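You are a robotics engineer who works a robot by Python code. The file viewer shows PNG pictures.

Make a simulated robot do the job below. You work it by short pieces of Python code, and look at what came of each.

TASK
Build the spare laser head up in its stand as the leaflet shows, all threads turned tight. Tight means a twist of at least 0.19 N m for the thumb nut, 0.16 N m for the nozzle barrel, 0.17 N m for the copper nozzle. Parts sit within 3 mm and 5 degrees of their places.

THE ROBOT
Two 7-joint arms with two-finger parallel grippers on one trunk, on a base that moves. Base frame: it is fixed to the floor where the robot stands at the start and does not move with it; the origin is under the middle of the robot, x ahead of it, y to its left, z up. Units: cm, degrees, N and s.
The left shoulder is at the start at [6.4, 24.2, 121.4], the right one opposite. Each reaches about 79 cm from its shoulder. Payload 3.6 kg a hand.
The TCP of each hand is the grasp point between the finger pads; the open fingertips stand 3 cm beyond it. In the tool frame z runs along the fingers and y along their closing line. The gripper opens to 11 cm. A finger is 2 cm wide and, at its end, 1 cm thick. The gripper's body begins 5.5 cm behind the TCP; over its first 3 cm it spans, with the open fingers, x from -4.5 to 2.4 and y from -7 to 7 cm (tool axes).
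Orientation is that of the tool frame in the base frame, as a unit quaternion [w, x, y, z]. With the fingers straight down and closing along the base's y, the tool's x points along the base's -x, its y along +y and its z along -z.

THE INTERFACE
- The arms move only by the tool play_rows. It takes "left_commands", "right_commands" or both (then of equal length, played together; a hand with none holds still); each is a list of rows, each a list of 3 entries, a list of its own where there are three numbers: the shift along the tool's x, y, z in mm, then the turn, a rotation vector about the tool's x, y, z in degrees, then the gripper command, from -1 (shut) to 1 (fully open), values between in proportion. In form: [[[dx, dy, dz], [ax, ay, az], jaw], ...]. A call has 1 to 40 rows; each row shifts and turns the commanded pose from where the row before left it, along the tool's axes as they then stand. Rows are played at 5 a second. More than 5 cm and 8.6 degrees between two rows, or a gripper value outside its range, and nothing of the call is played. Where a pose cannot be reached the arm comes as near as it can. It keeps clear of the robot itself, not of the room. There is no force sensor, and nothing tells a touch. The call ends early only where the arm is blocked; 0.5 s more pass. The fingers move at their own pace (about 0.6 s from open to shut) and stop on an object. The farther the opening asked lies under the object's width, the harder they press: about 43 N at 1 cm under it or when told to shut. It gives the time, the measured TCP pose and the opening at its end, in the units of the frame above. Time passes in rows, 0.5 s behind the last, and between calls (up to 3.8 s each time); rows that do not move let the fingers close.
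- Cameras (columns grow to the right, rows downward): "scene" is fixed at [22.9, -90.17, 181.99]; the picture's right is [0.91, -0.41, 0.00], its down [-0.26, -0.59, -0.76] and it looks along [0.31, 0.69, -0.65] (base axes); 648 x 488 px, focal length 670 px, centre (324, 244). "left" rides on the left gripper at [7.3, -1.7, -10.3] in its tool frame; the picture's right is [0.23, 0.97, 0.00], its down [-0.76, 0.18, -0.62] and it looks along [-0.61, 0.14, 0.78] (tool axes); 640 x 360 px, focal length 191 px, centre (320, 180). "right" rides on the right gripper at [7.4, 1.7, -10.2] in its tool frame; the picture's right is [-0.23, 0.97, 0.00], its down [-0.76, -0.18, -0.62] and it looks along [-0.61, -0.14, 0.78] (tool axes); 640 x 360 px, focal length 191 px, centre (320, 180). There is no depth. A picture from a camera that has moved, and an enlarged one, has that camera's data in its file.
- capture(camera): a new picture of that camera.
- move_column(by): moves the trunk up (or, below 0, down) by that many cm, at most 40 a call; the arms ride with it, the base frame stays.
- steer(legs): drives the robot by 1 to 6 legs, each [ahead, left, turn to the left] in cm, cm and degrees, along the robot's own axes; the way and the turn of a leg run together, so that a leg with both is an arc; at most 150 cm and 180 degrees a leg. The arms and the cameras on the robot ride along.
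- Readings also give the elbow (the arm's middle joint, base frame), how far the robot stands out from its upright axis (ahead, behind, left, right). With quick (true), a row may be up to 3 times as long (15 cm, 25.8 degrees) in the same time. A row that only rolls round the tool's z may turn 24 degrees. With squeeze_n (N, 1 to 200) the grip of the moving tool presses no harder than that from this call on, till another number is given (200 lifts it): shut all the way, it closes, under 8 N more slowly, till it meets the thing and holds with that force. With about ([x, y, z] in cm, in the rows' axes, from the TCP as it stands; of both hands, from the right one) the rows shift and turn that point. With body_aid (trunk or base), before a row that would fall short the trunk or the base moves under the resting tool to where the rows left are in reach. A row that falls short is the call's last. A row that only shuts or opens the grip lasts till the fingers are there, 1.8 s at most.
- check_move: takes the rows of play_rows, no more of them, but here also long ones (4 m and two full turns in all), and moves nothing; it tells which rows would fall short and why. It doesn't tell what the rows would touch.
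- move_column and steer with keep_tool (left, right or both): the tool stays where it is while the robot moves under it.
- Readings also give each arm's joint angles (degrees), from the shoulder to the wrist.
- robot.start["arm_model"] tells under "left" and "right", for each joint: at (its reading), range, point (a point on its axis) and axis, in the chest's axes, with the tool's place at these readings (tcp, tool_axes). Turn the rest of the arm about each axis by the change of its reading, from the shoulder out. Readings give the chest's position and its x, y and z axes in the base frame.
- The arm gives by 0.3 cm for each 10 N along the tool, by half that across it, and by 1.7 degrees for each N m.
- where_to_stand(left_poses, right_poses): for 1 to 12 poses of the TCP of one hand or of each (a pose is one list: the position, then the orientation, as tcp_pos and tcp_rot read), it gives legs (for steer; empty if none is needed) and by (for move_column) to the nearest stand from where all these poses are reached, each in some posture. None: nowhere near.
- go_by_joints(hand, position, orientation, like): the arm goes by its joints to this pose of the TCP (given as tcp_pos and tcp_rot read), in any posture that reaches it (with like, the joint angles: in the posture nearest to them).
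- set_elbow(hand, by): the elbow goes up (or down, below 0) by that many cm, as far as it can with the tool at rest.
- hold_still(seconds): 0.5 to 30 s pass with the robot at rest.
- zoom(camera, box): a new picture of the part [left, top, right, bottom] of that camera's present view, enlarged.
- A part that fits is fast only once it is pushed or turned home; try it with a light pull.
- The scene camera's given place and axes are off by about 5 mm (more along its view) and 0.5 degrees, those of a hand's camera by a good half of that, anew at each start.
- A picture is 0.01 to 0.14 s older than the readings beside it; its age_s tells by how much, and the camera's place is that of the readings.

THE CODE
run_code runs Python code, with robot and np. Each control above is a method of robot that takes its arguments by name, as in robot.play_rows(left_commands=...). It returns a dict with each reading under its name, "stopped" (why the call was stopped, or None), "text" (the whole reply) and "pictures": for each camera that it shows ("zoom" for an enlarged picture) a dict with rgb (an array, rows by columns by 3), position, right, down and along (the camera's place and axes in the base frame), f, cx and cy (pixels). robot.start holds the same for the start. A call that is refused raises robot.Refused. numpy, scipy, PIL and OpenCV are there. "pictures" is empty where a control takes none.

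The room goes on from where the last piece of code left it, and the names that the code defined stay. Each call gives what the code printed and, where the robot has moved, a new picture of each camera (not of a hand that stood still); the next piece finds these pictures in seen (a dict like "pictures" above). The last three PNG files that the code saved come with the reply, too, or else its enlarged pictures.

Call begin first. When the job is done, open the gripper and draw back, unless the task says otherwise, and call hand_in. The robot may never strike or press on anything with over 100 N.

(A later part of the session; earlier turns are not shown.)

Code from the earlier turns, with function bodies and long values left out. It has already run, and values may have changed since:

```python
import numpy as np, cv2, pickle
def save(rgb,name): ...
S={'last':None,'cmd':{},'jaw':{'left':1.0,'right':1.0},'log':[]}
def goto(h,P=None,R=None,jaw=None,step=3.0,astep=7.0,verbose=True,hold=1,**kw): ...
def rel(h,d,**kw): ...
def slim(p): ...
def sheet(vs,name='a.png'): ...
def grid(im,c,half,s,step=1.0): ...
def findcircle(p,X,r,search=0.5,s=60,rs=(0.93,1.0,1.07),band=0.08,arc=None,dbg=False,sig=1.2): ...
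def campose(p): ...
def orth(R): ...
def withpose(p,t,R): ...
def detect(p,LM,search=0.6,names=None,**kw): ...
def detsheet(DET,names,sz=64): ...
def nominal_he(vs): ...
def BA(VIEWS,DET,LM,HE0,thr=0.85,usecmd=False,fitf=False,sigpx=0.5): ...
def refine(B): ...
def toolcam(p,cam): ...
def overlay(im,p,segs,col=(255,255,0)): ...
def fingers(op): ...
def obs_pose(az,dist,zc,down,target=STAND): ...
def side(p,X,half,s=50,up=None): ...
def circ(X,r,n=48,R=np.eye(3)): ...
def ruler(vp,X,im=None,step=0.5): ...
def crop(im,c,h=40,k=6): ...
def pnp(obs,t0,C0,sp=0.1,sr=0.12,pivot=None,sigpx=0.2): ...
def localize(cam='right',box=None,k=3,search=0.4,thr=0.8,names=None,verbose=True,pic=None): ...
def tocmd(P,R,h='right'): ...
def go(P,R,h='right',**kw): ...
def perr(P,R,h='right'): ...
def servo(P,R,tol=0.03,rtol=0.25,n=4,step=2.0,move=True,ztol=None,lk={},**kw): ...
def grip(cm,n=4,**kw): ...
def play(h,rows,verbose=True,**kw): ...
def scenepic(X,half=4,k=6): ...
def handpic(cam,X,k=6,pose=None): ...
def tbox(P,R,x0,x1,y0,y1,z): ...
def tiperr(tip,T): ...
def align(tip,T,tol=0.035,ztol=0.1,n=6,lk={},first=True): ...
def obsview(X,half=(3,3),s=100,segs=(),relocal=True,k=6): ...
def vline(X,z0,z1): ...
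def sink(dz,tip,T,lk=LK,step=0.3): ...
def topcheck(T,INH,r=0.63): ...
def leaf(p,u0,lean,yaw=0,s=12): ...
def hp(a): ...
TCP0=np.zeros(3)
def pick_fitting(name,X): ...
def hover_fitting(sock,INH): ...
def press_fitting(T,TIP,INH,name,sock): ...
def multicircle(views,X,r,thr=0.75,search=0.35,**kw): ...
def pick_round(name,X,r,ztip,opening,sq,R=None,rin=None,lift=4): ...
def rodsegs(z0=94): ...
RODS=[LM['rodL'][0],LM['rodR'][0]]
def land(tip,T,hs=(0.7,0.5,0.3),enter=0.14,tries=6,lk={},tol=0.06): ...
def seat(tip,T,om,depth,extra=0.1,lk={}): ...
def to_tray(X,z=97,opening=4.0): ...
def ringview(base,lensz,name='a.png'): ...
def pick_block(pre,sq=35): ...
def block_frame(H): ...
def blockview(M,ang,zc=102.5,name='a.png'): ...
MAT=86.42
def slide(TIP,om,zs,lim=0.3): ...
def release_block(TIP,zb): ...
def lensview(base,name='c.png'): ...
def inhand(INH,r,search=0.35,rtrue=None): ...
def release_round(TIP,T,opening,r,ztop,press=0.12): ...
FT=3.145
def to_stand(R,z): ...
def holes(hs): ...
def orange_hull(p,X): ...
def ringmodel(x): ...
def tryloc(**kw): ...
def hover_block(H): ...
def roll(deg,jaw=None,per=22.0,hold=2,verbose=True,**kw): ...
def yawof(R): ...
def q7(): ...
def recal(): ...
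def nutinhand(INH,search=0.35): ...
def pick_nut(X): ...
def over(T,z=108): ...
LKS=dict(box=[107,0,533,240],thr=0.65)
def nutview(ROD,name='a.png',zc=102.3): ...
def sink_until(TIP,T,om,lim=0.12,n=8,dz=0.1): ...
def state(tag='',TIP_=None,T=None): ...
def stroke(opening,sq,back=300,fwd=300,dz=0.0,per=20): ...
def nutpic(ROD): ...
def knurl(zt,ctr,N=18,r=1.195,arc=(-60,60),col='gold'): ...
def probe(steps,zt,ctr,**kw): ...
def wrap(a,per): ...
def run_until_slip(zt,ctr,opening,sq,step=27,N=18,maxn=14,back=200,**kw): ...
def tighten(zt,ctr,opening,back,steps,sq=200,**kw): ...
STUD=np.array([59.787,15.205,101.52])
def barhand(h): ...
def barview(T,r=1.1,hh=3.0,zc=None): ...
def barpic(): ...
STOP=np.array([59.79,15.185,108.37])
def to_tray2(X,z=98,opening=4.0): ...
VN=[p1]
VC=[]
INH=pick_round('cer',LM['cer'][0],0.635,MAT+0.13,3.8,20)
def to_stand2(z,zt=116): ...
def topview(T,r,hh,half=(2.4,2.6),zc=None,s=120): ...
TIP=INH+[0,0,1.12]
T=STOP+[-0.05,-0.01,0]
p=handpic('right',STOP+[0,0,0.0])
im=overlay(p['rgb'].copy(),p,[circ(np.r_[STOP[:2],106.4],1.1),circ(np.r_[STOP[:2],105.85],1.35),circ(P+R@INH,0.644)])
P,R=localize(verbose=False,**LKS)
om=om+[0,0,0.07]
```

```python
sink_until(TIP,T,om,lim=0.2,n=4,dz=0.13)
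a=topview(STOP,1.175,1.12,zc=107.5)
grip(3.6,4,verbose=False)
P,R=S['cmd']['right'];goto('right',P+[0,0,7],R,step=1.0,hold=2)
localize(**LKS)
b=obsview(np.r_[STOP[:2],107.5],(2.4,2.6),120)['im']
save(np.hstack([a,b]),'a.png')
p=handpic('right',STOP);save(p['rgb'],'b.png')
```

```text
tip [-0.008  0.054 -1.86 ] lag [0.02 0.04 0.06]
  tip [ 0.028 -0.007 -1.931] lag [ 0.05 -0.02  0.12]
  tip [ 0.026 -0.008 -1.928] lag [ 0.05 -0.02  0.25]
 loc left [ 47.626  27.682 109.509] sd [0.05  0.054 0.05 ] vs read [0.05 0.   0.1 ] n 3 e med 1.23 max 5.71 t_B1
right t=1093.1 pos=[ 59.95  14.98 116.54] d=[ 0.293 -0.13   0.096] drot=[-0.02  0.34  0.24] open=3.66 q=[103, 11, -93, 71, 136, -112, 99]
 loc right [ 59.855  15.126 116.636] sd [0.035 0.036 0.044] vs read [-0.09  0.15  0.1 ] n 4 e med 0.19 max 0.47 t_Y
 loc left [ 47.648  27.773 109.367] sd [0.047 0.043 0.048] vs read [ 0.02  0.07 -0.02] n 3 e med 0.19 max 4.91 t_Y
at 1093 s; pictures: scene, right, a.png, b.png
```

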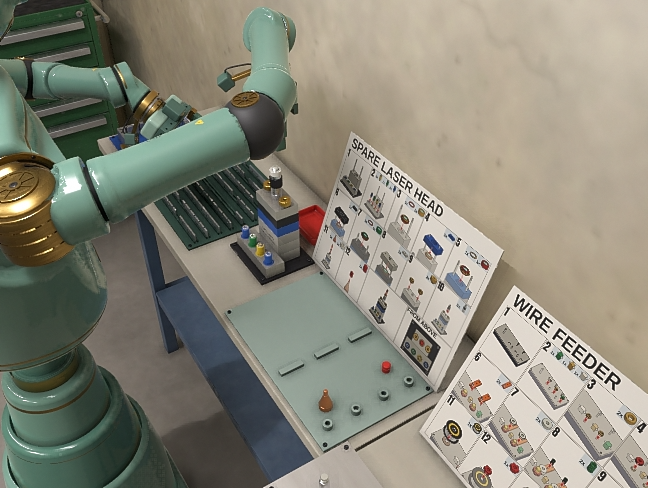

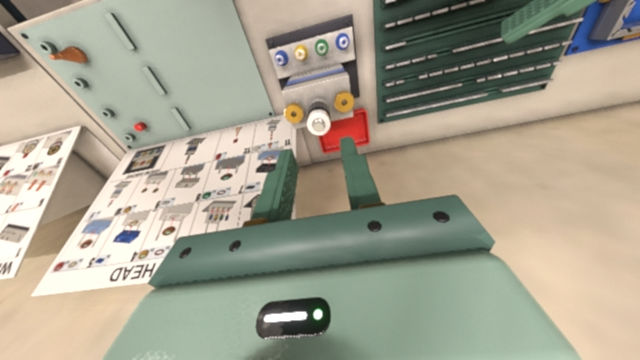

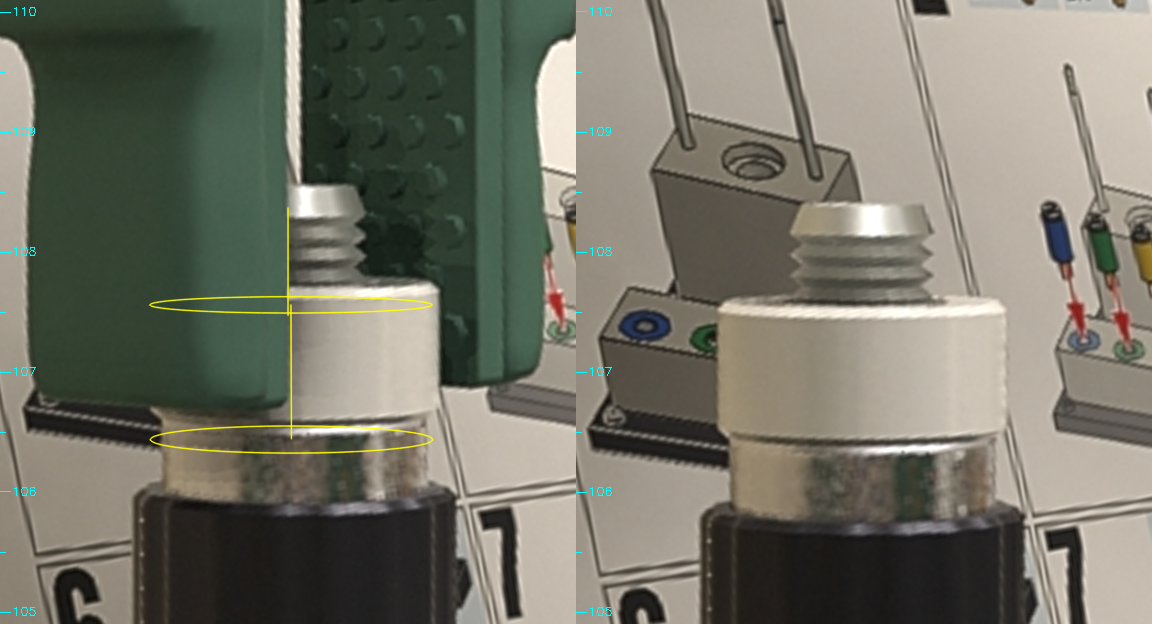

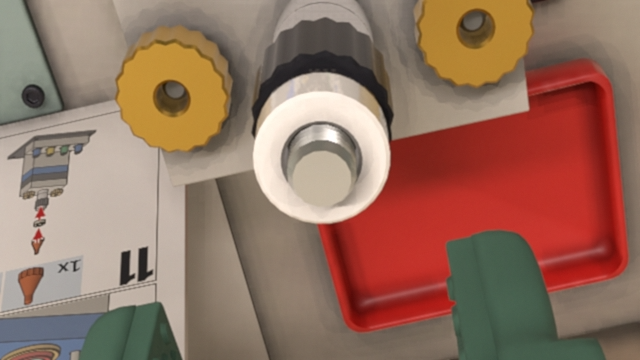

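```python
NZ=np.array([52.1,-26.7,87.4])
to_tray2(NZ,98.5,4.0)
p=handpic('right',NZ+[0,0,1.5]);VN.append(p);save(p['rgb'],'a.png')
VC.append(handpic('right',np.array([64.9,-24.3,87.5]),6))
sp=scenepic(NZ+[0,0,1],4,6)
r=side(sp,NZ+[0,0,1.3],(2.2,3.2),100)
print(type(r), r.keys() if hasattr(r,'keys') else None)
for v in VN:
    d=findcircle(v,np.array([52.1,-26.7,87.4]),1.15,0.5,dbg=True);print(d['C'],d['r'],d['inl'],v['position'])
```

```text
right t=1097.6 pos=[ 51.97 -26.48  98.67] d=[-0.13  0.22  0.17] drot=[-0.02  0.34  0.24] open=4.06 q=[78, 80, -93, 109, 106, -87, 57]
 loc right [ 52.049 -26.583  98.647] sd [0.013 0.019 0.03 ] vs read [ 0.08 -0.1  -0.02] n 4 e med 0.10 max 0.16 c_b2
<class 'dict'> dict_keys(['rgb', 'position', 'right', 'down', 'along', 'f', 'cx', 'cy'])
[ 51.867 -26.864  87.4  ] 1.2062928639428694 0.4444444444444444 [ 51.909 -20.023 108.222]
[ 51.856 -26.891  87.4  ] 1.194562084034407 0.4861111111111111 [ 51.979 -19.866 104.074]
[ 51.874 -26.851  87.4  ] 1.1978681922505174 0.5416666666666666 [ 44.198 -25.811 109.026]
at 1098 s; pictures: scene, right, a.png
```

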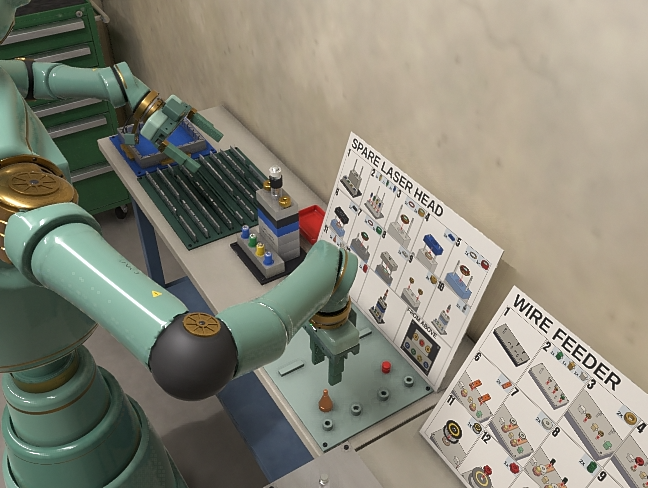

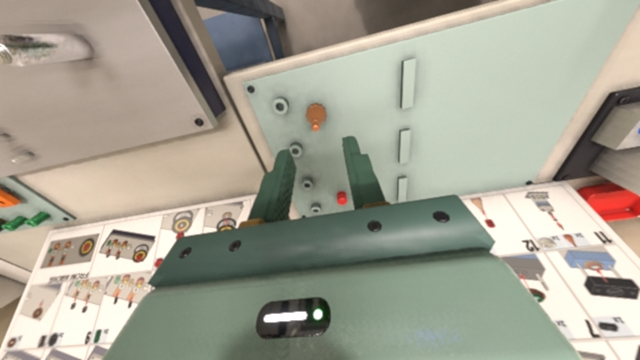

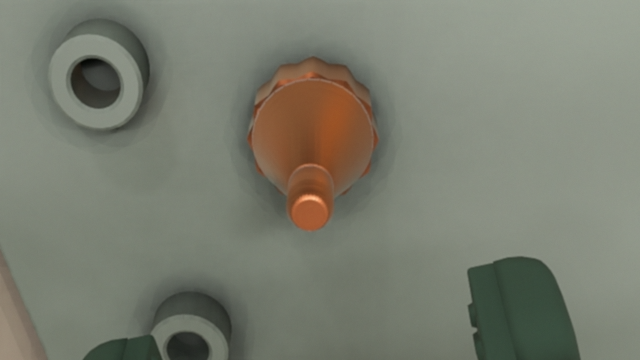

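```python
def tri(views,pts):
    A=np.zeros((3,3));b=np.zeros(3)
    for v,X in zip(views,pts):
        c=np.array(v['position']);d=X-c;d/=np.linalg.norm(d);M=np.eye(3)-np.outer(d,d);A+=M;b+=M@c
    return np.linalg.solve(A,b)
ims=[];pts=[]
for v in VN:
    d=findcircle(v,np.array([51.87,-26.86,90.85]),0.28,0.3,s=150,band=0.03,dbg=True);print(d['C'],d['r'],d['inl']);pts.append(d['C']);ims.append(cv2.resize(np.asarray(d['im']),(250,250)))
print(tri(VN,pts))
def nozsegs(c,z0=MAT):
    return [circ(np.r_[c[:2],z0],1.3),circ(np.r_[c[:2],z0+1.0],1.2),circ(np.r_[c[:2],z0+3.3],0.4),circ(np.r_[c[:2],z0+4.45],0.28)]
C=np.array([51.87,-26.86,0])
o=[overlay(v['rgb'].copy(),v,nozsegs(C))[:,140:500] for v in VN]
save(np.hstack(o),'a.png');save(np.hstack(ims),'b.png')
save(overlay(sp['rgb'].copy(),sp,nozsegs(C)),'c.png')
```

```text
[ 51.859 -26.855  90.85 ] 0.30830488991506927 1.0
[ 51.842 -26.848  90.85 ] 0.30687082715599134 1.0
[ 51.865 -26.844  90.85 ] 0.31128867837849156 1.0
[ 51.852 -26.841  90.875]
at 1098 s; pictures: a.png, b.png, c.png
```

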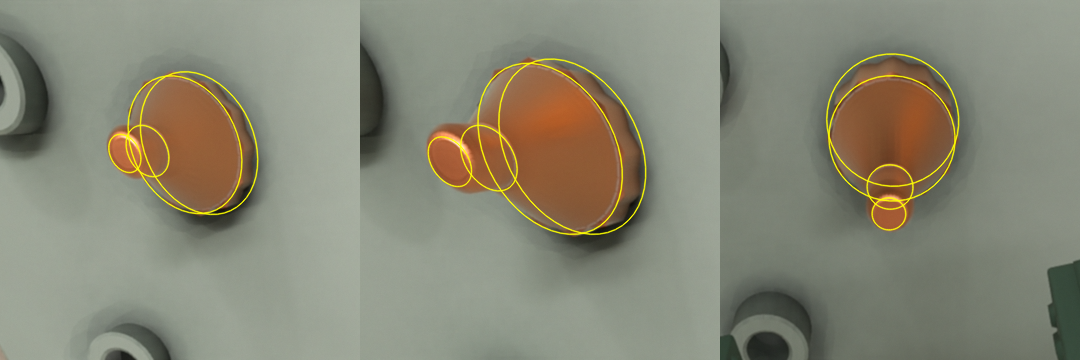

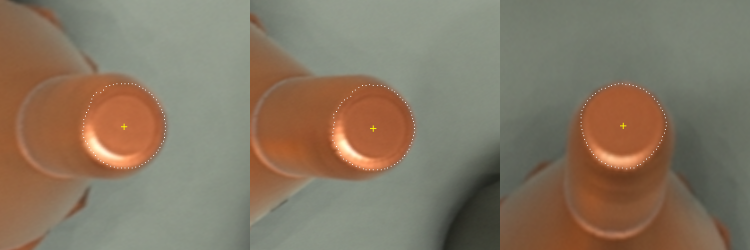

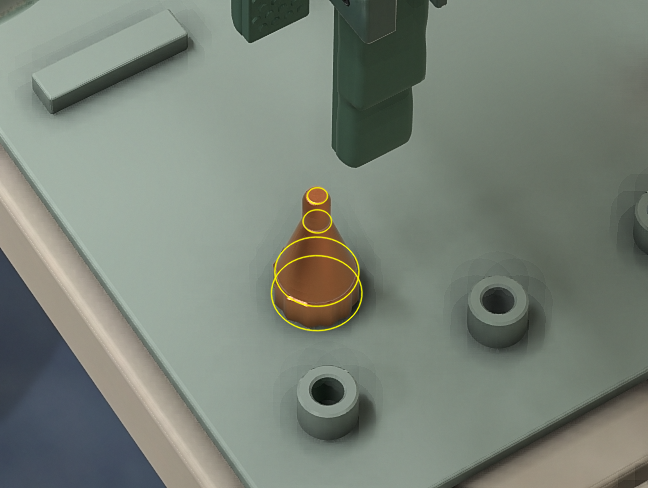

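```python
NZT=np.array([51.855,-26.845,90.87])
def noztip(h,search=0.3):
    P,R=S['true_right'];X=P+R@h;p=handpic('right',X+[0,0,-1.5]);d=findcircle(p,X,0.31,search,s=150,band=0.03,dbg=True);o=R.T@(d['C']-P);print('  tip in hand',o,'r %.3f'%d['r'],d['inl']);return o,p
Z=MAT+0.13+FT
grip(3.5,2,verbose=False)
align(TCP0,[NZT[0],NZT[1],95],tol=0.1,ztol=0.3)
rel('right',[0,0,-3],step=0.7,hold=3,verbose=False)
align(TCP0,[NZT[0],NZT[1],Z+1.8],tol=0.08,ztol=0.3)
rel('right',[0,0,-(S['true_right'][0][2]-Z-0.15)],step=0.6,hold=3,verbose=False)
align(TCP0,[NZT[0],NZT[1],Z],tol=0.06,n=4,ztol=0.06)
P,R=S['true_right'];h,p=noztip(R.T@(NZT-P))
save(p['rgb'],'a.png')
sp=scenepic(NZ+[0,0,1],4,6);save(sp['rgb'],'b.png')
```

```text
loc right [ 52.061 -26.553  98.592] sd [0.013 0.019 0.03 ] vs read [ 0.07 -0.1  -0.04] n 4 e med 0.11 max 0.17 c_y
  tip err [0.206 0.292 3.592]
  tip err [ 0.095 -0.177  0.026]
  tip err [ 0.022  0.002 -0.037]
 loc right [ 51.771 -26.883  91.893] sd [0.032 0.024 0.071] vs read [-0.02 -0.   -0.01] n 1 e med 0.00 max 0.00 c_g
  tip err [-0.084 -0.038  0.398]
  tip err [0.024 0.094 0.026]
  tip err [ 0.051 -0.034 -0.11 ]
 loc right [ 51.791 -26.844  89.967] sd [0.035 0.026 0.068] vs read [-0.02 -0.07  0.02] n 1 e med 0.01 max 0.01 c_g
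  tip err [-0.064  0.001  0.272]
  tip err [ 0.071 -0.025  0.025]
  tip err [-0.025  0.029  0.045]
  tip in hand [-0.065 -0.006 -1.131] r 0.306 0.9444444444444444
at 1108 s; pictures: scene, right, a.png, b.png
```

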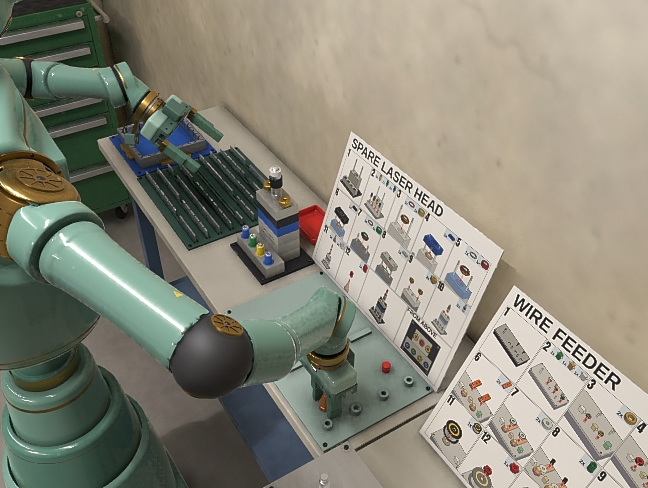

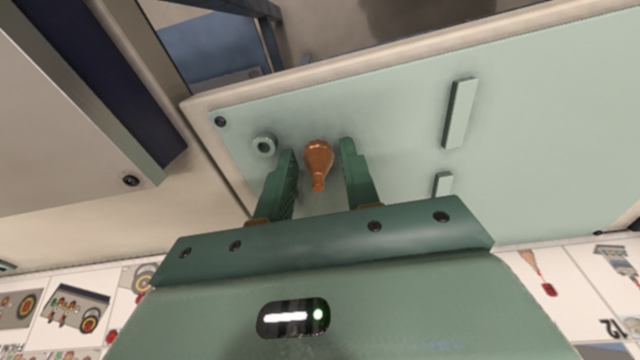

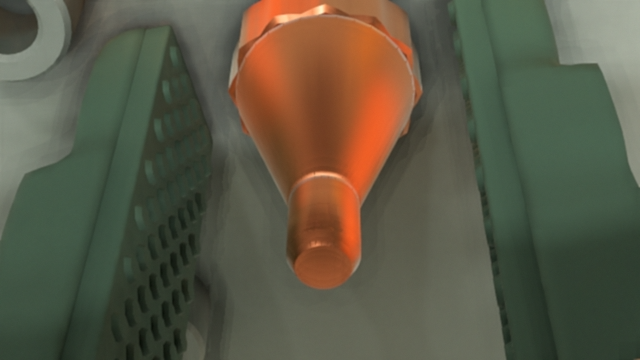

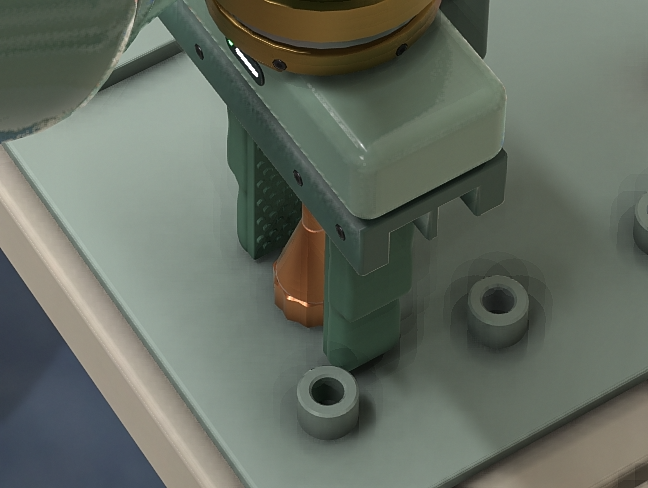

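```python
grip(None,7,squeeze_n=25)
P,R=localize();h,p=noztip(R.T@(NZT-P))
rel('right',[0,0,1.5],step=0.5,hold=0,verbose=False);rel('right',[0,0,4.5],hold=2)
localize();h,p=noztip(h);save(p['rgb'],'a.png')
P,R=S['true_right']
def nozbase(h,dz=3.38,r=1.16):
    P,R=S['true_right'];X=P+R@(h+[0,0,dz]);p=handpic('right',X);d=findcircle(p,X,r,0.3,s=100,band=0.04,dbg=True);o=R.T@(d['C']-P);print('  base in hand',o,'r %.3f'%d['r'],d['inl']);return o,d
o,d=nozbase(h);save(d['im'],'b.png')
```

```text
right t=1110.1 pos=[ 51.88 -26.93  89.54] d=[ 0.028 -0.084 -0.081] drot=[0.09 0.35 0.24] open=2.27 q=[66, 73, -96, 99, 95, -70, 51]
 loc right [ 51.881 -26.92   89.537] sd [0.036 0.026 0.068] vs read [ 0.    0.01 -0.  ] n 1 e med 0.00 max 0.00 c_g
  tip in hand [ 0.074 -0.003 -1.333] r 0.301 0.9583333333333334
right t=1112.1 pos=[ 51.81 -26.85  95.78] d=[-0.042 -0.004  0.159] drot=[-0.02  0.23  0.11] open=2.27 q=[71, 78, -92, 106, 101, -80, 54]
 loc right [ 51.838 -26.915  95.653] sd [0.013 0.016 0.031] vs read [ 0.03 -0.06 -0.13] n 2 e med 0.12 max 0.14 c_b2
  tip in hand [ 0.075 -0.005 -1.333] r 0.303 0.9861111111111112
  base in hand [0.046 0.002 2.047] r 1.163 0.7083333333333334
at 1112 s; pictures: scene, right, a.png, b.png
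```

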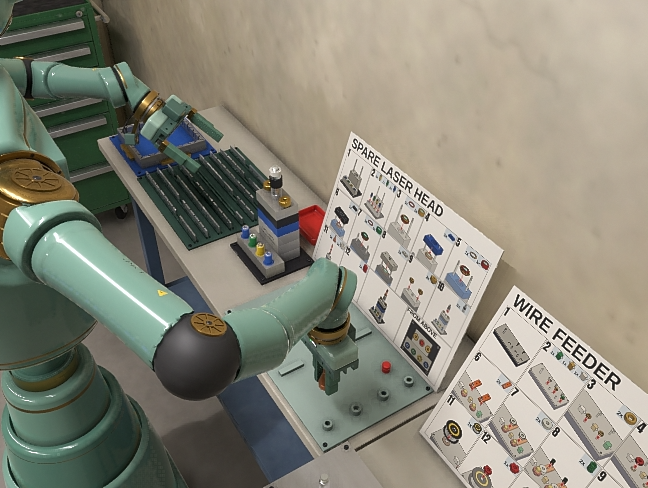

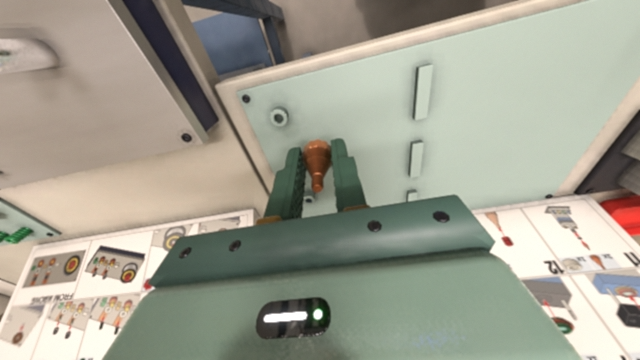

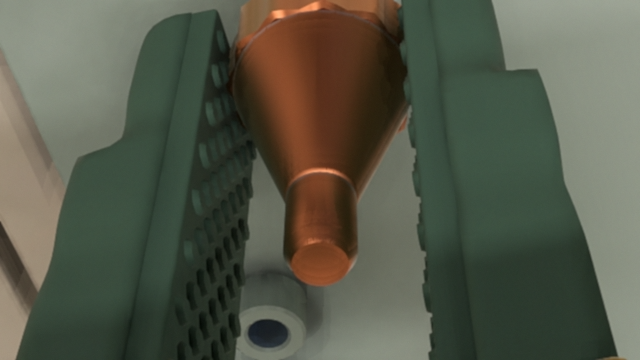

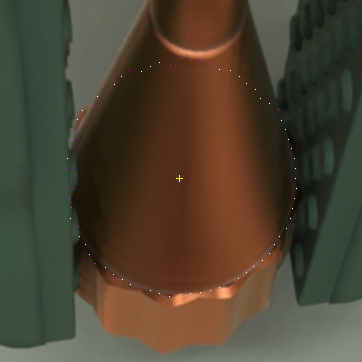

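```python
to_stand2(113.0)
h,p=noztip(h);o,d=nozbase(h)
TIP=np.array([o[0],o[1],h[2]+4.45]);print(TIP,tiperr(TIP,STOP))
def nozview(zc=111.3,half=(2.4,3.8),s=100):
    P,R=S['true_right'];X=P+R@TIP;u=-R[:,2]
    return obsview(np.r_[STOP[:2],zc],half,s,[vline(STOP,107.4,108.37),[X,X+u*4.45],circ(X,1.25),circ(X+u*1.07,1.16),circ(X+u*4.45,0.31)])['im']
save(nozview(),'a.png')
p=handpic('right',STOP+[0,0,1.5]);save(p['rgb'],'b.png')
```

```text
right t=1120.3 pos=[ 59.85  15.21 116.1 ] d=[0.06  0.025 0.1  ] drot=[-0.02  0.23  0.24] open=2.27 q=[102, 11, -92, 71, 135, -113, 99]
 loc right [ 59.801  15.223 116.228] sd [0.035 0.035 0.048] vs read [-0.05  0.01  0.13] n 4 e med 0.27 max 0.70 t_Y
right t=1122.0 pos=[ 59.74  15.07 112.76] d=[-0.05  -0.115 -0.012] drot=[-0.02  0.23  0.11] open=2.27 q=[99, 11, -93, 72, 130, -109, 98]
 loc right [ 59.781  15.17  112.873] sd [0.031 0.031 0.038] vs read [0.04 0.1  0.11] n 4 e med 0.19 max 0.49 t_Y
  tip in hand [ 0.101  0.008 -1.333] r 0.322 0.9305555555555556
  base in hand [0.037 0.001 2.047] r 1.167 0.7638888888888888
[0.037 0.001 3.117] [-0.057 -0.018  1.386]
 loc left [ 47.67   27.751 109.346] sd [0.047 0.042 0.048] vs read [ 0.04  0.05 -0.04] n 2 e med 0.08 max 0.09 t_G
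at 1122 s; pictures: scene, right, a.png, b.png
```

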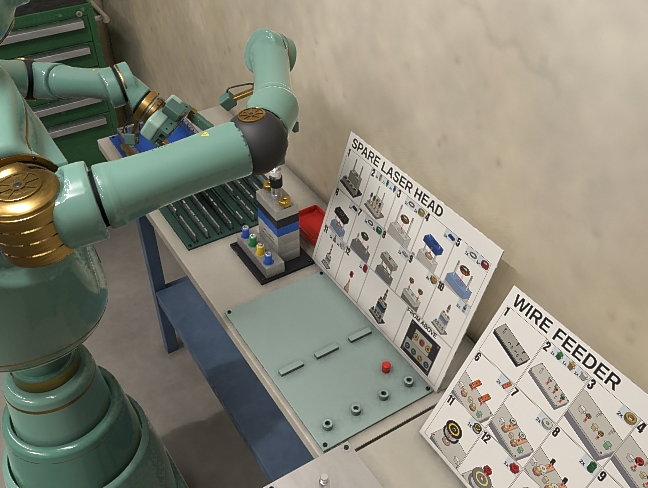

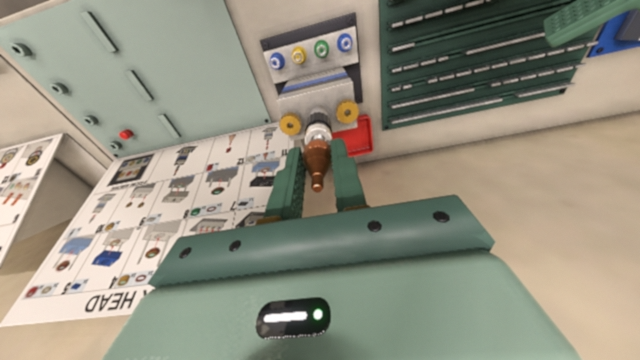

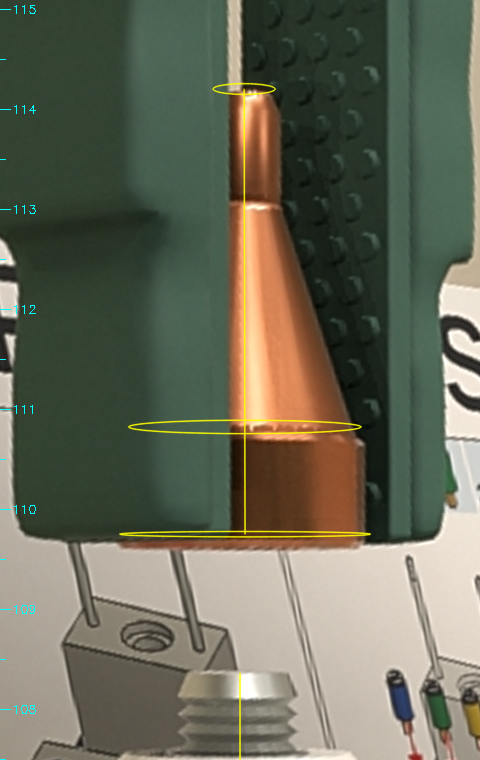

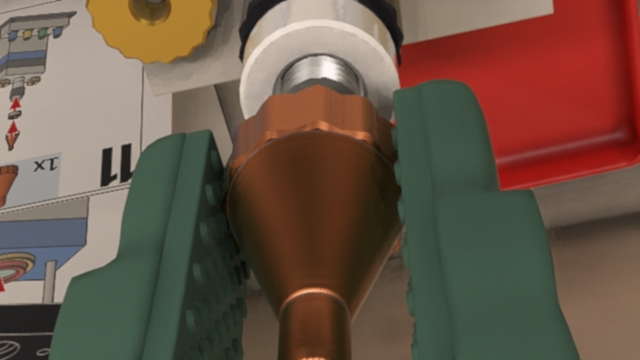

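```python
TIP=np.array([0.01,0.0,3.25]);T=STOP+[-0.035,-0.01,0];ROD=T.copy()
align(TIP,T+[0,0,0.8],tol=0.05,ztol=0.2,lk=LKS,first=False)
align(TIP,T+[0,0,0.3],tol=0.04,ztol=0.1,lk=LKS,first=False)
save(nozview(108.9,(2.2,2.2),150),'a.png')
p=handpic('right',STOP+[0,0,0.0]);P,R=S['true_right']
im=overlay(p['rgb'].copy(),p,[circ(np.r_[STOP[:2],107.56],1.175),circ(P+R@(TIP-[0,0,1.15]),1.165)])
save(im,'b.png')
```

```text
tip err [ 0.004 -0.005  0.454]
  tip err [0.078 0.026 0.075]
  tip err [-0.042 -0.023 -0.017]
  tip err [-0.042 -0.023  0.483]
  tip err [ 0.011  0.076 -0.03 ]
  tip err [-0.053 -0.02   0.067]
  tip err [-0.017 -0.004 -0.007]
 loc left [ 47.666  27.74  109.353] sd [0.047 0.043 0.048] vs read [ 0.04  0.05 -0.04] n 2 e med 0.18 max 0.20 t_G
at 1127 s; pictures: scene, right, a.png, b.png
```

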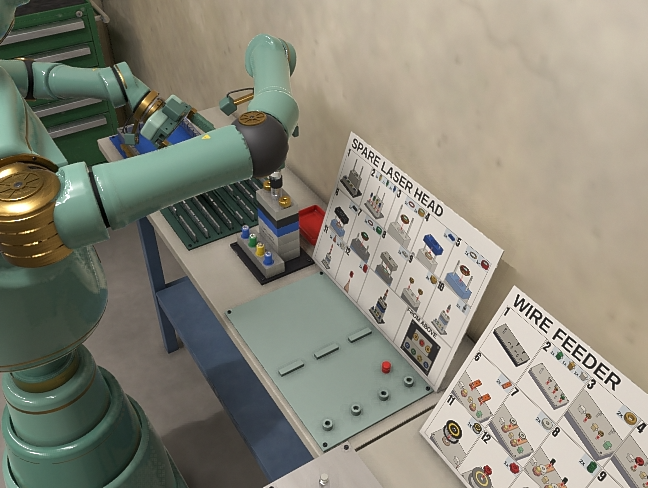

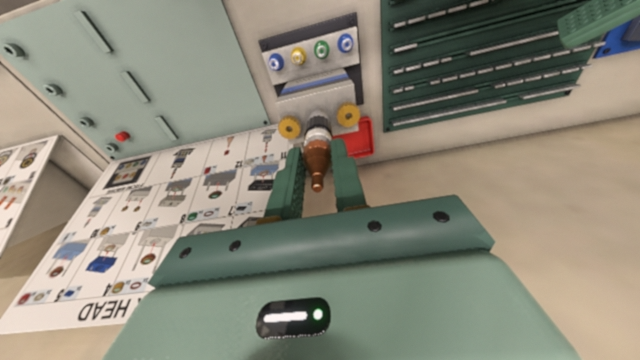

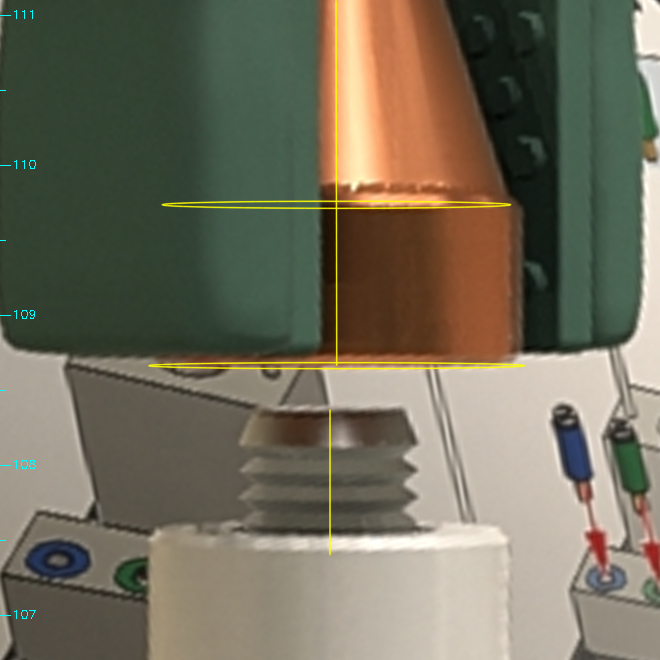

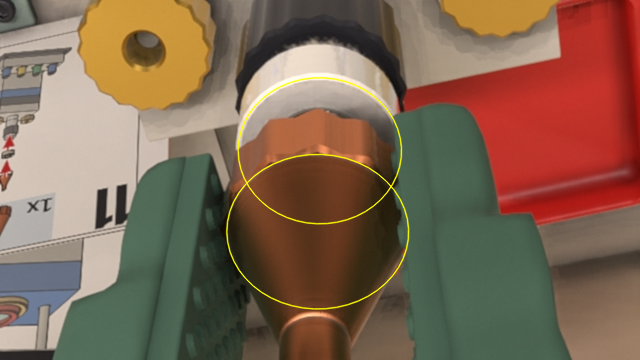

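```python
P,R=localize(verbose=False,**LKS);om=P+R@TIP-S['cmd']['right'][0];print(om)
sink_until(TIP,T,om,lim=0.17,n=8,dz=0.12)
save(nozview(108.6,(2.2,1.8),150),'a.png')
```

```text
[-0.028  0.05  -3.091]
  tip [-0.034 -0.004  0.153] lag [-0.02  0.   -0.02]
  tip [0.013 0.005 0.089] lag [0.03 0.01 0.03]
  tip [-0.01   0.021 -0.065] lag [ 0.01  0.03 -0.  ]
  tip [ 0.004 -0.047 -0.108] lag [ 0.02 -0.04  0.08]
  tip [ 0.013 -0.006 -0.272] lag [ 0.03 -0.    0.03]
  tip [-0.003  0.008 -0.347] lag [0.01 0.01 0.08]
  tip [-0.     0.009 -0.351] lag [0.02 0.01 0.19]
 loc left [ 47.645  27.764 109.348] sd [0.047 0.043 0.048] vs read [ 0.04  0.04 -0.04] n 3 e med 0.18 max 4.82 t_Y
at 1133 s; pictures: scene, right, a.png
```

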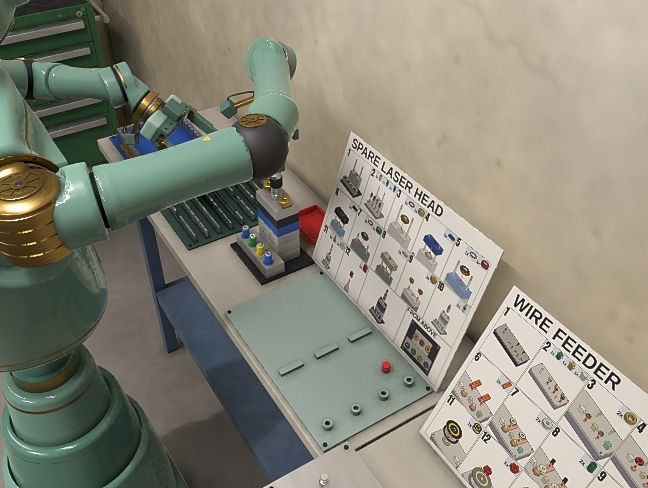

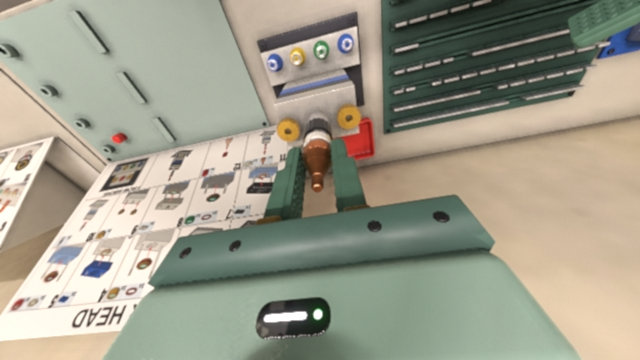

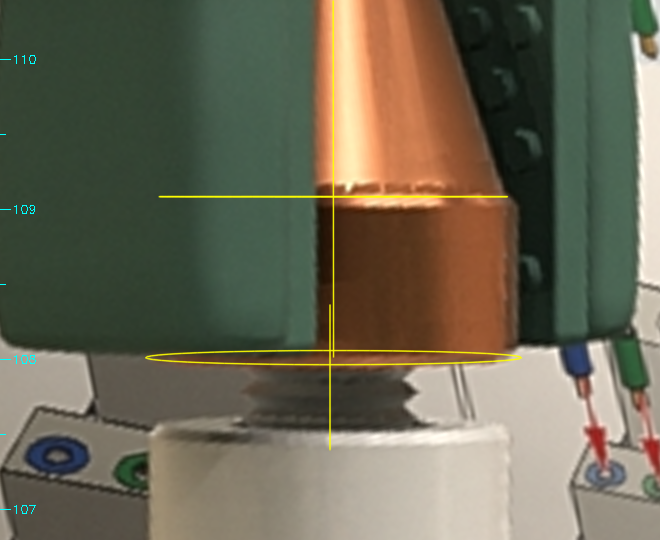

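```python
roll(-230,per=20,verbose=False)
print(q7(),S['last']['right_tcp_pos'])
roll(140,per=15,verbose=False);state('fwd140')
roll(140,per=15,verbose=False);state('fwd280')
save(nozview(108.6,(2.2,1.8),150),'a.png')
```

```text
-115.1 [59.71, 15.23, 111.2]
  fwd140 tip [ 0.009  0.024 -0.37 ] lag [0.03 0.03 0.18] roll lag 0.14 (read 0.20) tilt [ 0.04 -0.29] yaw 98.0 q7 10 open 2.27
  fwd280 tip [ 0.023  0.016 -0.376] lag [0.04 0.02 0.17] roll lag 0.13 (read 0.15) tilt [-0.11  0.03] yaw -42.0 q7 137 open 2.26
 loc left [ 47.596  27.776 109.397] sd [0.047 0.042 0.048] vs read [-0.01 -0.   -0.01] n 3 e med 0.08 max 4.82 t_Y
at 1141 s; pictures: scene, right, a.png
```

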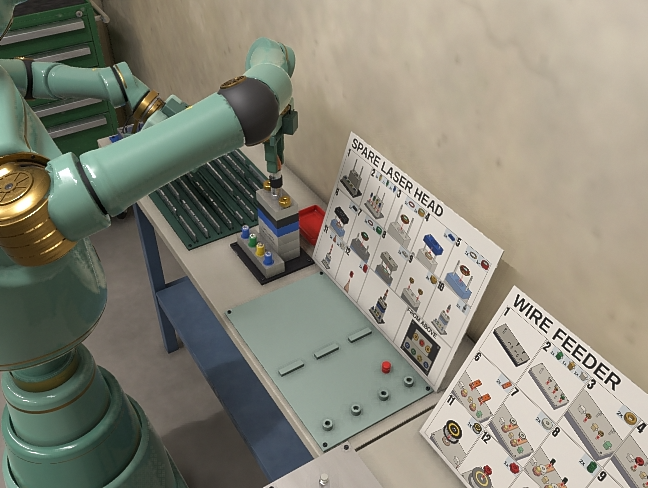

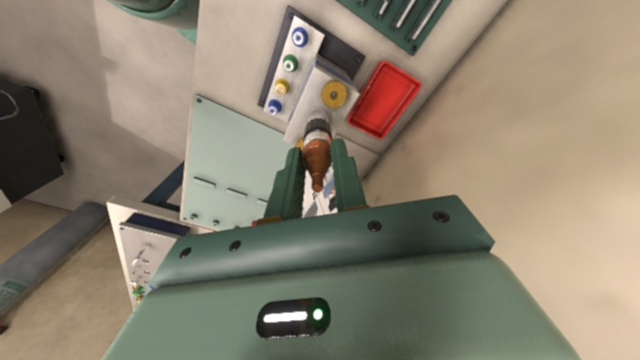

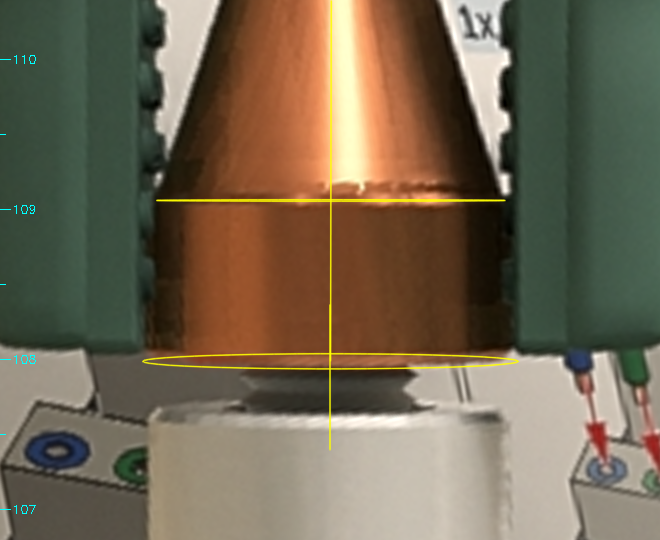

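```python
vp=obsview(np.r_[STUD[:2],105],(2.6,5),90,[circ(np.r_[STOP[:2],106.4],1.1),circ(np.r_[STOP[:2],105.85],1.35),circ(np.r_[STOP[:2],103.6],1.35),circ(np.r_[STOP[:2],100.62],1.1),circ(np.r_[STOP[:2],107.56],1.175),circ(np.r_[RODS[0][:2],102.19],1.1)])
save(vp['im'],'a.png')
save(barpic(),'b.png')
```

```text
loc left [ 47.596  27.777 109.397] sd [0.047 0.042 0.048] vs read [-0.01 -0.   -0.01] n 3 e med 0.08 max 4.80 t_Y
 loc left [ 47.597  27.775 109.396] sd [0.047 0.042 0.048] vs read [-0.01 -0.   -0.01] n 3 e med 0.08 max 4.79 t_Y
at 1141 s; pictures: a.png, b.png
```

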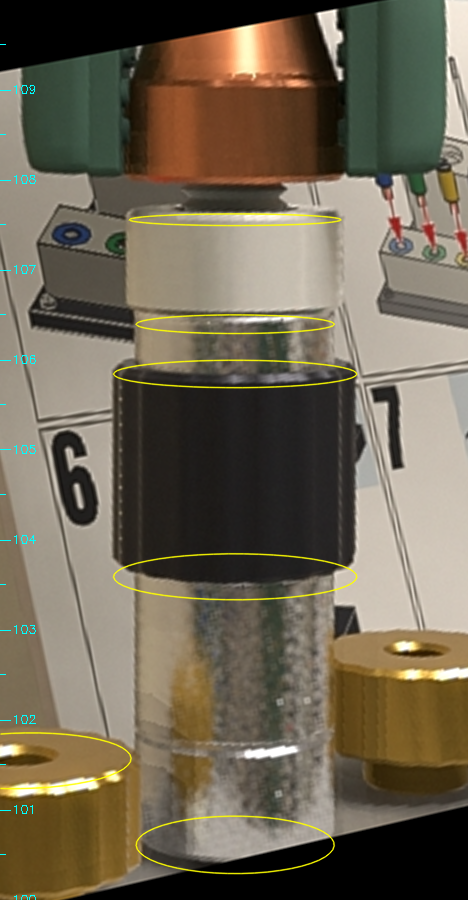

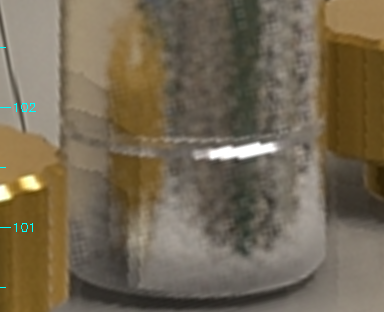

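```python
grip(3.8,5,verbose=False)
P,R=localize(**LKS)
a=nozview(110.2,(2.4,3.2),100)
roll(-50,verbose=False)
P,R=localize(**LKS)
align(TCP0,[T[0],T[1],110.9],tol=0.07,ztol=0.4,lk=LKS,first=False)
rel('right',[0,0,-2.0],step=0.6,hold=3,verbose=False)
align(TCP0,[T[0],T[1],108.0],tol=0.07,ztol=0.12,lk=LKS,n=4)
print(S['true_right'][0],q7())
b=obsview(np.r_[STUD[:2],109],(3.5,5.5),64)['im']
save(a,'a.png');save(b,'b.png')
```

```text
loc right [ 59.834  15.103 111.043] sd [0.029 0.029 0.037] vs read [0.03 0.09 0.02] n 4 e med 0.15 max 0.80 t_Y
 loc left [ 47.623  27.748 109.39 ] sd [0.047 0.042 0.048] vs read [-0.02 -0.01 -0.02] n 3 e med 0.12 max 5.01 t_Y
 loc right [ 59.811  15.121 111.097] sd [0.029 0.029 0.034] vs read [-0.03  0.08  0.08] n 4 e med 0.17 max 0.52 t_Y
  tip err [ 0.056 -0.054  0.197]
 loc right [ 59.724  15.112 109.12 ] sd [0.026 0.027 0.03 ] vs read [ 0.02 -0.03  0.  ] n 4 e med 0.16 max 0.53 t_Y
  tip err [-0.031 -0.063  1.12 ]
  tip err [-0.009  0.024 -0.072]
[ 59.746  15.199 107.928] 91.8
 loc left [ 47.652  27.759 109.363] sd [0.047 0.043 0.048] vs read [ 0.01 -0.   -0.05] n 3 e med 0.19 max 4.85 t_Y
at 1146 s; pictures: scene, right, a.png, b.png
```

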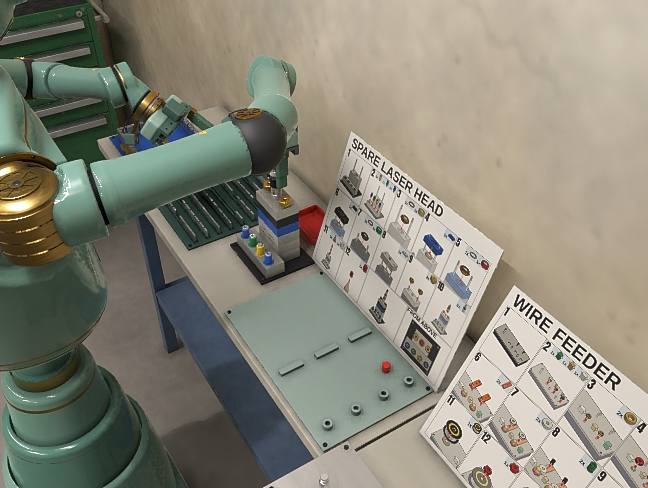

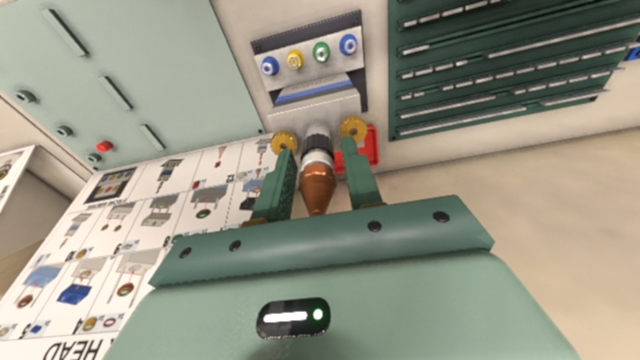

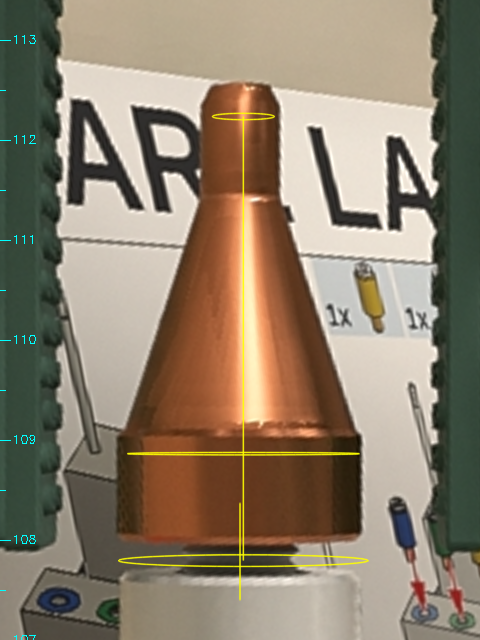

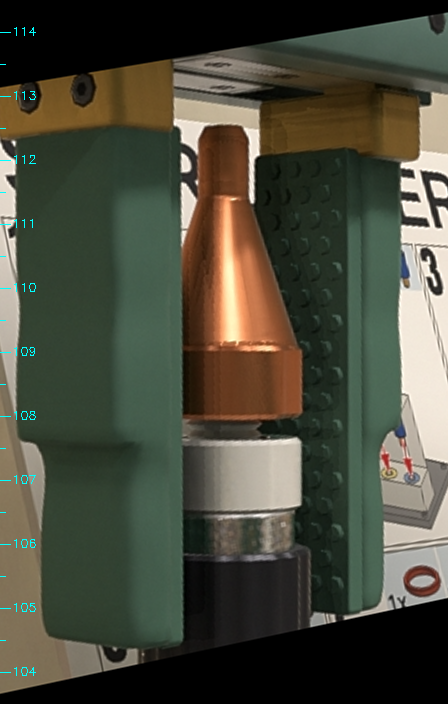

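```python
TIP=np.array([0,0,0.]);ROD=np.r_[T[:2],107.93];om=S['true_right'][0]-S['cmd']['right'][0]
roll(-230,per=20,verbose=False)
grip(None,7,squeeze_n=200,verbose=False);print(S['last']['right_opening'],q7())
roll(120,per=15,verbose=False);state('120')
for a in [20]*8:
    roll(a,per=7,hold=3,verbose=False);state('+%d'%a)
def barall():
    return obsview(np.r_[STUD[:2],105],(2.6,5),90,[circ(np.r_[STOP[:2],106.4],1.1),circ(np.r_[STOP[:2],105.85],1.35),circ(np.r_[STOP[:2],107.56],1.175)])['im']
save(barall(),'a.png');save(barpic(),'b.png')
```

```text
2.48 -123.0
  120 tip [ 0.07  -0.058 -0.049] lag [ 0.08 -0.08 -0.05] roll lag -0.23 (read -0.27) tilt [ 0.04 -0.16] yaw 117.7 q7 -10 open 2.46
  +20 tip [ 0.031 -0.044 -0.034] lag [ 0.04 -0.07 -0.03] roll lag 0.13 (read 0.20) tilt [ 0.08 -0.06] yaw 98.0 q7 8 open 2.46
  +20 tip [ 0.004 -0.05  -0.068] lag [ 0.01 -0.07 -0.07] roll lag -0.21 (read -0.25) tilt [ 0.07 -0.08] yaw 77.7 q7 27 open 2.46
  +20 tip [-0.016 -0.024 -0.041] lag [-0.01 -0.05 -0.04] roll lag 0.17 (read 0.24) tilt [-0.11 -0.05] yaw 58.1 q7 46 open 2.46
  +20 tip [-0.011 -0.03  -0.052] lag [-0.   -0.05 -0.05] roll lag 0.40 (read 0.52) tilt [-0.22 -0.05] yaw 38.3 q7 64 open 2.46
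  +20 tip [ 0.021  0.029 -0.077] lag [ 0.03  0.   -0.08] roll lag 0.78 (read 0.85) tilt [-0.03  0.12] yaw 18.7 q7 82 open 2.57
  +20 tip [ 0.038  0.025 -0.063] lag [ 0.05  0.   -0.06] roll lag 0.05 (read 0.14) tilt [-0.    0.24] yaw -2.0 q7 101 open 2.48
  +20 tip [ 0.147 -0.008 -0.1  ] lag [ 0.16 -0.03 -0.1 ] roll lag 0.61 (read 0.77) tilt [0.1 0.2] yaw -21.5 q7 119 open 2.55
  +20 tip [ 0.072 -0.054 -0.069] lag [ 0.08 -0.08 -0.07] roll lag 0.86 (read 0.87) tilt [0.   0.36] yaw -41.2 q7 137 open 2.47
 loc left [ 47.749  27.683 109.287] sd [0.046 0.042 0.047] vs read [-0.03  0.02 -0.05] n 3 e med 0.13 max 5.13 t_Y
 loc left [ 47.754  27.667 109.27 ] sd [0.046 0.042 0.048] vs read [-0.03  0.01 -0.07] n 3 e med 0.11 max 5.07 t_Y
at 1163 s; pictures: scene, right, a.png, b.png
```

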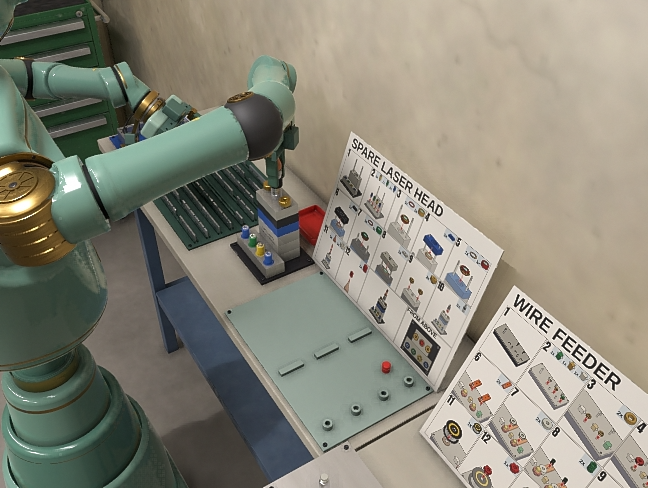

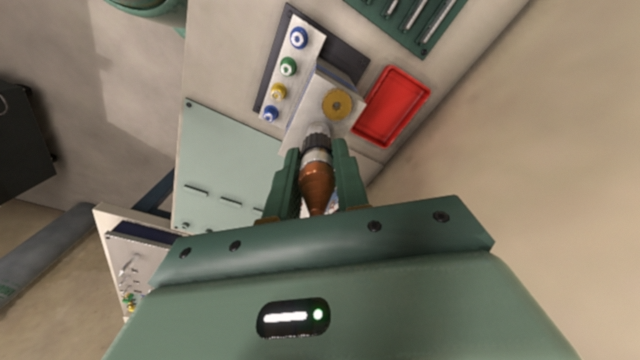

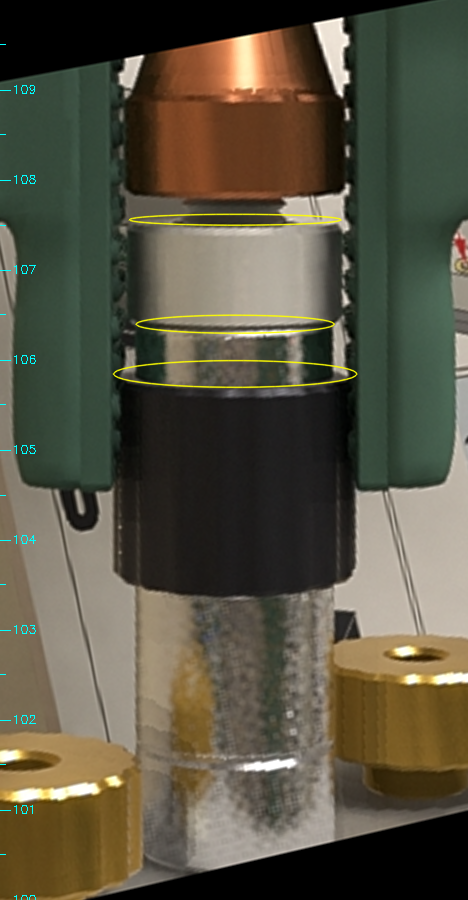

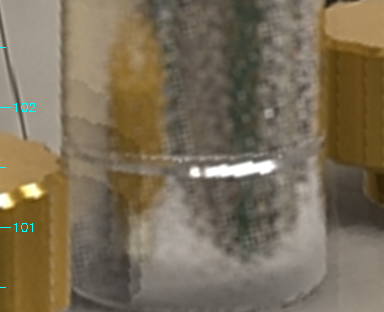

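```python
grip(3.8,4,verbose=False);roll(-125,verbose=False)
grip(None,7,squeeze_n=200,verbose=False)
for a in [0]+[6]*12:
    if a: roll(a,per=6,hold=2,verbose=False)
    state('+%d'%a)
grip(3.8,4,verbose=False)
rel('right',[0,0,2.6],step=0.7,hold=3,verbose=False)
align(TCP0,[T[0],T[1],111.0],tol=0.07,ztol=0.08,lk=LKS,n=4)
print(S['true_right'][0],q7())
save(obsview(np.r_[STUD[:2],108.6],(3.0,2),130)['im'],'a.png')
```

```text
+0 tip [ 0.015 -0.002  0.041] lag [ 0.02 -0.03  0.04] roll lag 0.15 (read 0.20) tilt [-0.07  0.11] yaw 83.1 q7 23 open 2.55
  +6 tip [ 0.002 -0.04   0.044] lag [ 0.01 -0.06  0.05] roll lag 0.54 (read 0.59) tilt [-0.11  0.32] yaw 77.4 q7 28 open 2.54
  +6 tip [-0.011 -0.036  0.026] lag [-0.   -0.06  0.03] roll lag 0.06 (read 0.13) tilt [-0.07 -0.07] yaw 71.0 q7 34 open 2.48
  +6 tip [ 0.015  0.016 -0.008] lag [ 0.02 -0.01 -0.01] roll lag 1.31 (read 1.26) tilt [-0.07  0.12] yaw 66.2 q7 39 open 2.48
  +6 tip [0.057 0.078 0.009] lag [0.07 0.05 0.01] roll lag 1.02 (read 1.09) tilt [-0.12  0.21] yaw 59.9 q7 44 open 2.56
  +6 tip [-0.002  0.007  0.012] lag [ 0.01 -0.02  0.01] roll lag 0.82 (read 0.84) tilt [-0.11  0.24] yaw 53.7 q7 50 open 2.58
  +6 tip [0.051 0.045 0.04 ] lag [0.06 0.02 0.04] roll lag 0.57 (read 0.63) tilt [-0.26  0.23] yaw 47.5 q7 55 open 2.58
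  +6 tip [0.009 0.004 0.02 ] lag [ 0.02 -0.02  0.02] roll lag 0.44 (read 0.42) tilt [-0.25  0.24] yaw 41.4 q7 61 open 2.53
  +6 tip [0.009 0.013 0.06 ] lag [ 0.02 -0.01  0.06] roll lag 0.06 (read 0.11) tilt [-0.25  0.25] yaw 35.0 q7 67 open 2.52
  +6 tip [ 0.047 -0.01   0.035] lag [ 0.06 -0.03  0.04] roll lag 1.24 (read 1.22) tilt [-0.19  0.15] yaw 30.2 q7 72 open 2.52
  +6 tip [0.024 0.014 0.037] lag [ 0.03 -0.01  0.04] roll lag 0.94 (read 0.99) tilt [-0.07  0.08] yaw 23.8 q7 77 open 2.53
  +6 tip [0.032 0.024 0.031] lag [ 0.04 -0.    0.03] roll lag 0.81 (read 0.81) tilt [-0.05  0.37] yaw 17.7 q7 83 open 2.58
  +6 tip [0.06  0.004 0.032] lag [ 0.07 -0.02  0.03] roll lag 0.45 (read 0.45) tilt [-0.15  0.23] yaw 11.4 q7 89 open 2.58
 loc right [ 59.807  15.253 110.493] sd [0.028 0.028 0.032] vs read [0.06 0.06 0.05] n 4 e med 0.14 max 0.63 t_Y
  tip err [ 0.052  0.078 -0.507]
  tip err [ 0.068 -0.113  0.045]
  tip err [-0.031  0.032 -0.064]
[ 59.724  15.207 110.936] 90.5
 loc left [ 47.697  27.686 109.324] sd [0.047 0.043 0.048] vs read [-0.05  0.01 -0.02] n 2 e med 0.13 max 0.15 t_G
at 1181 s; pictures: scene, right, a.png
```

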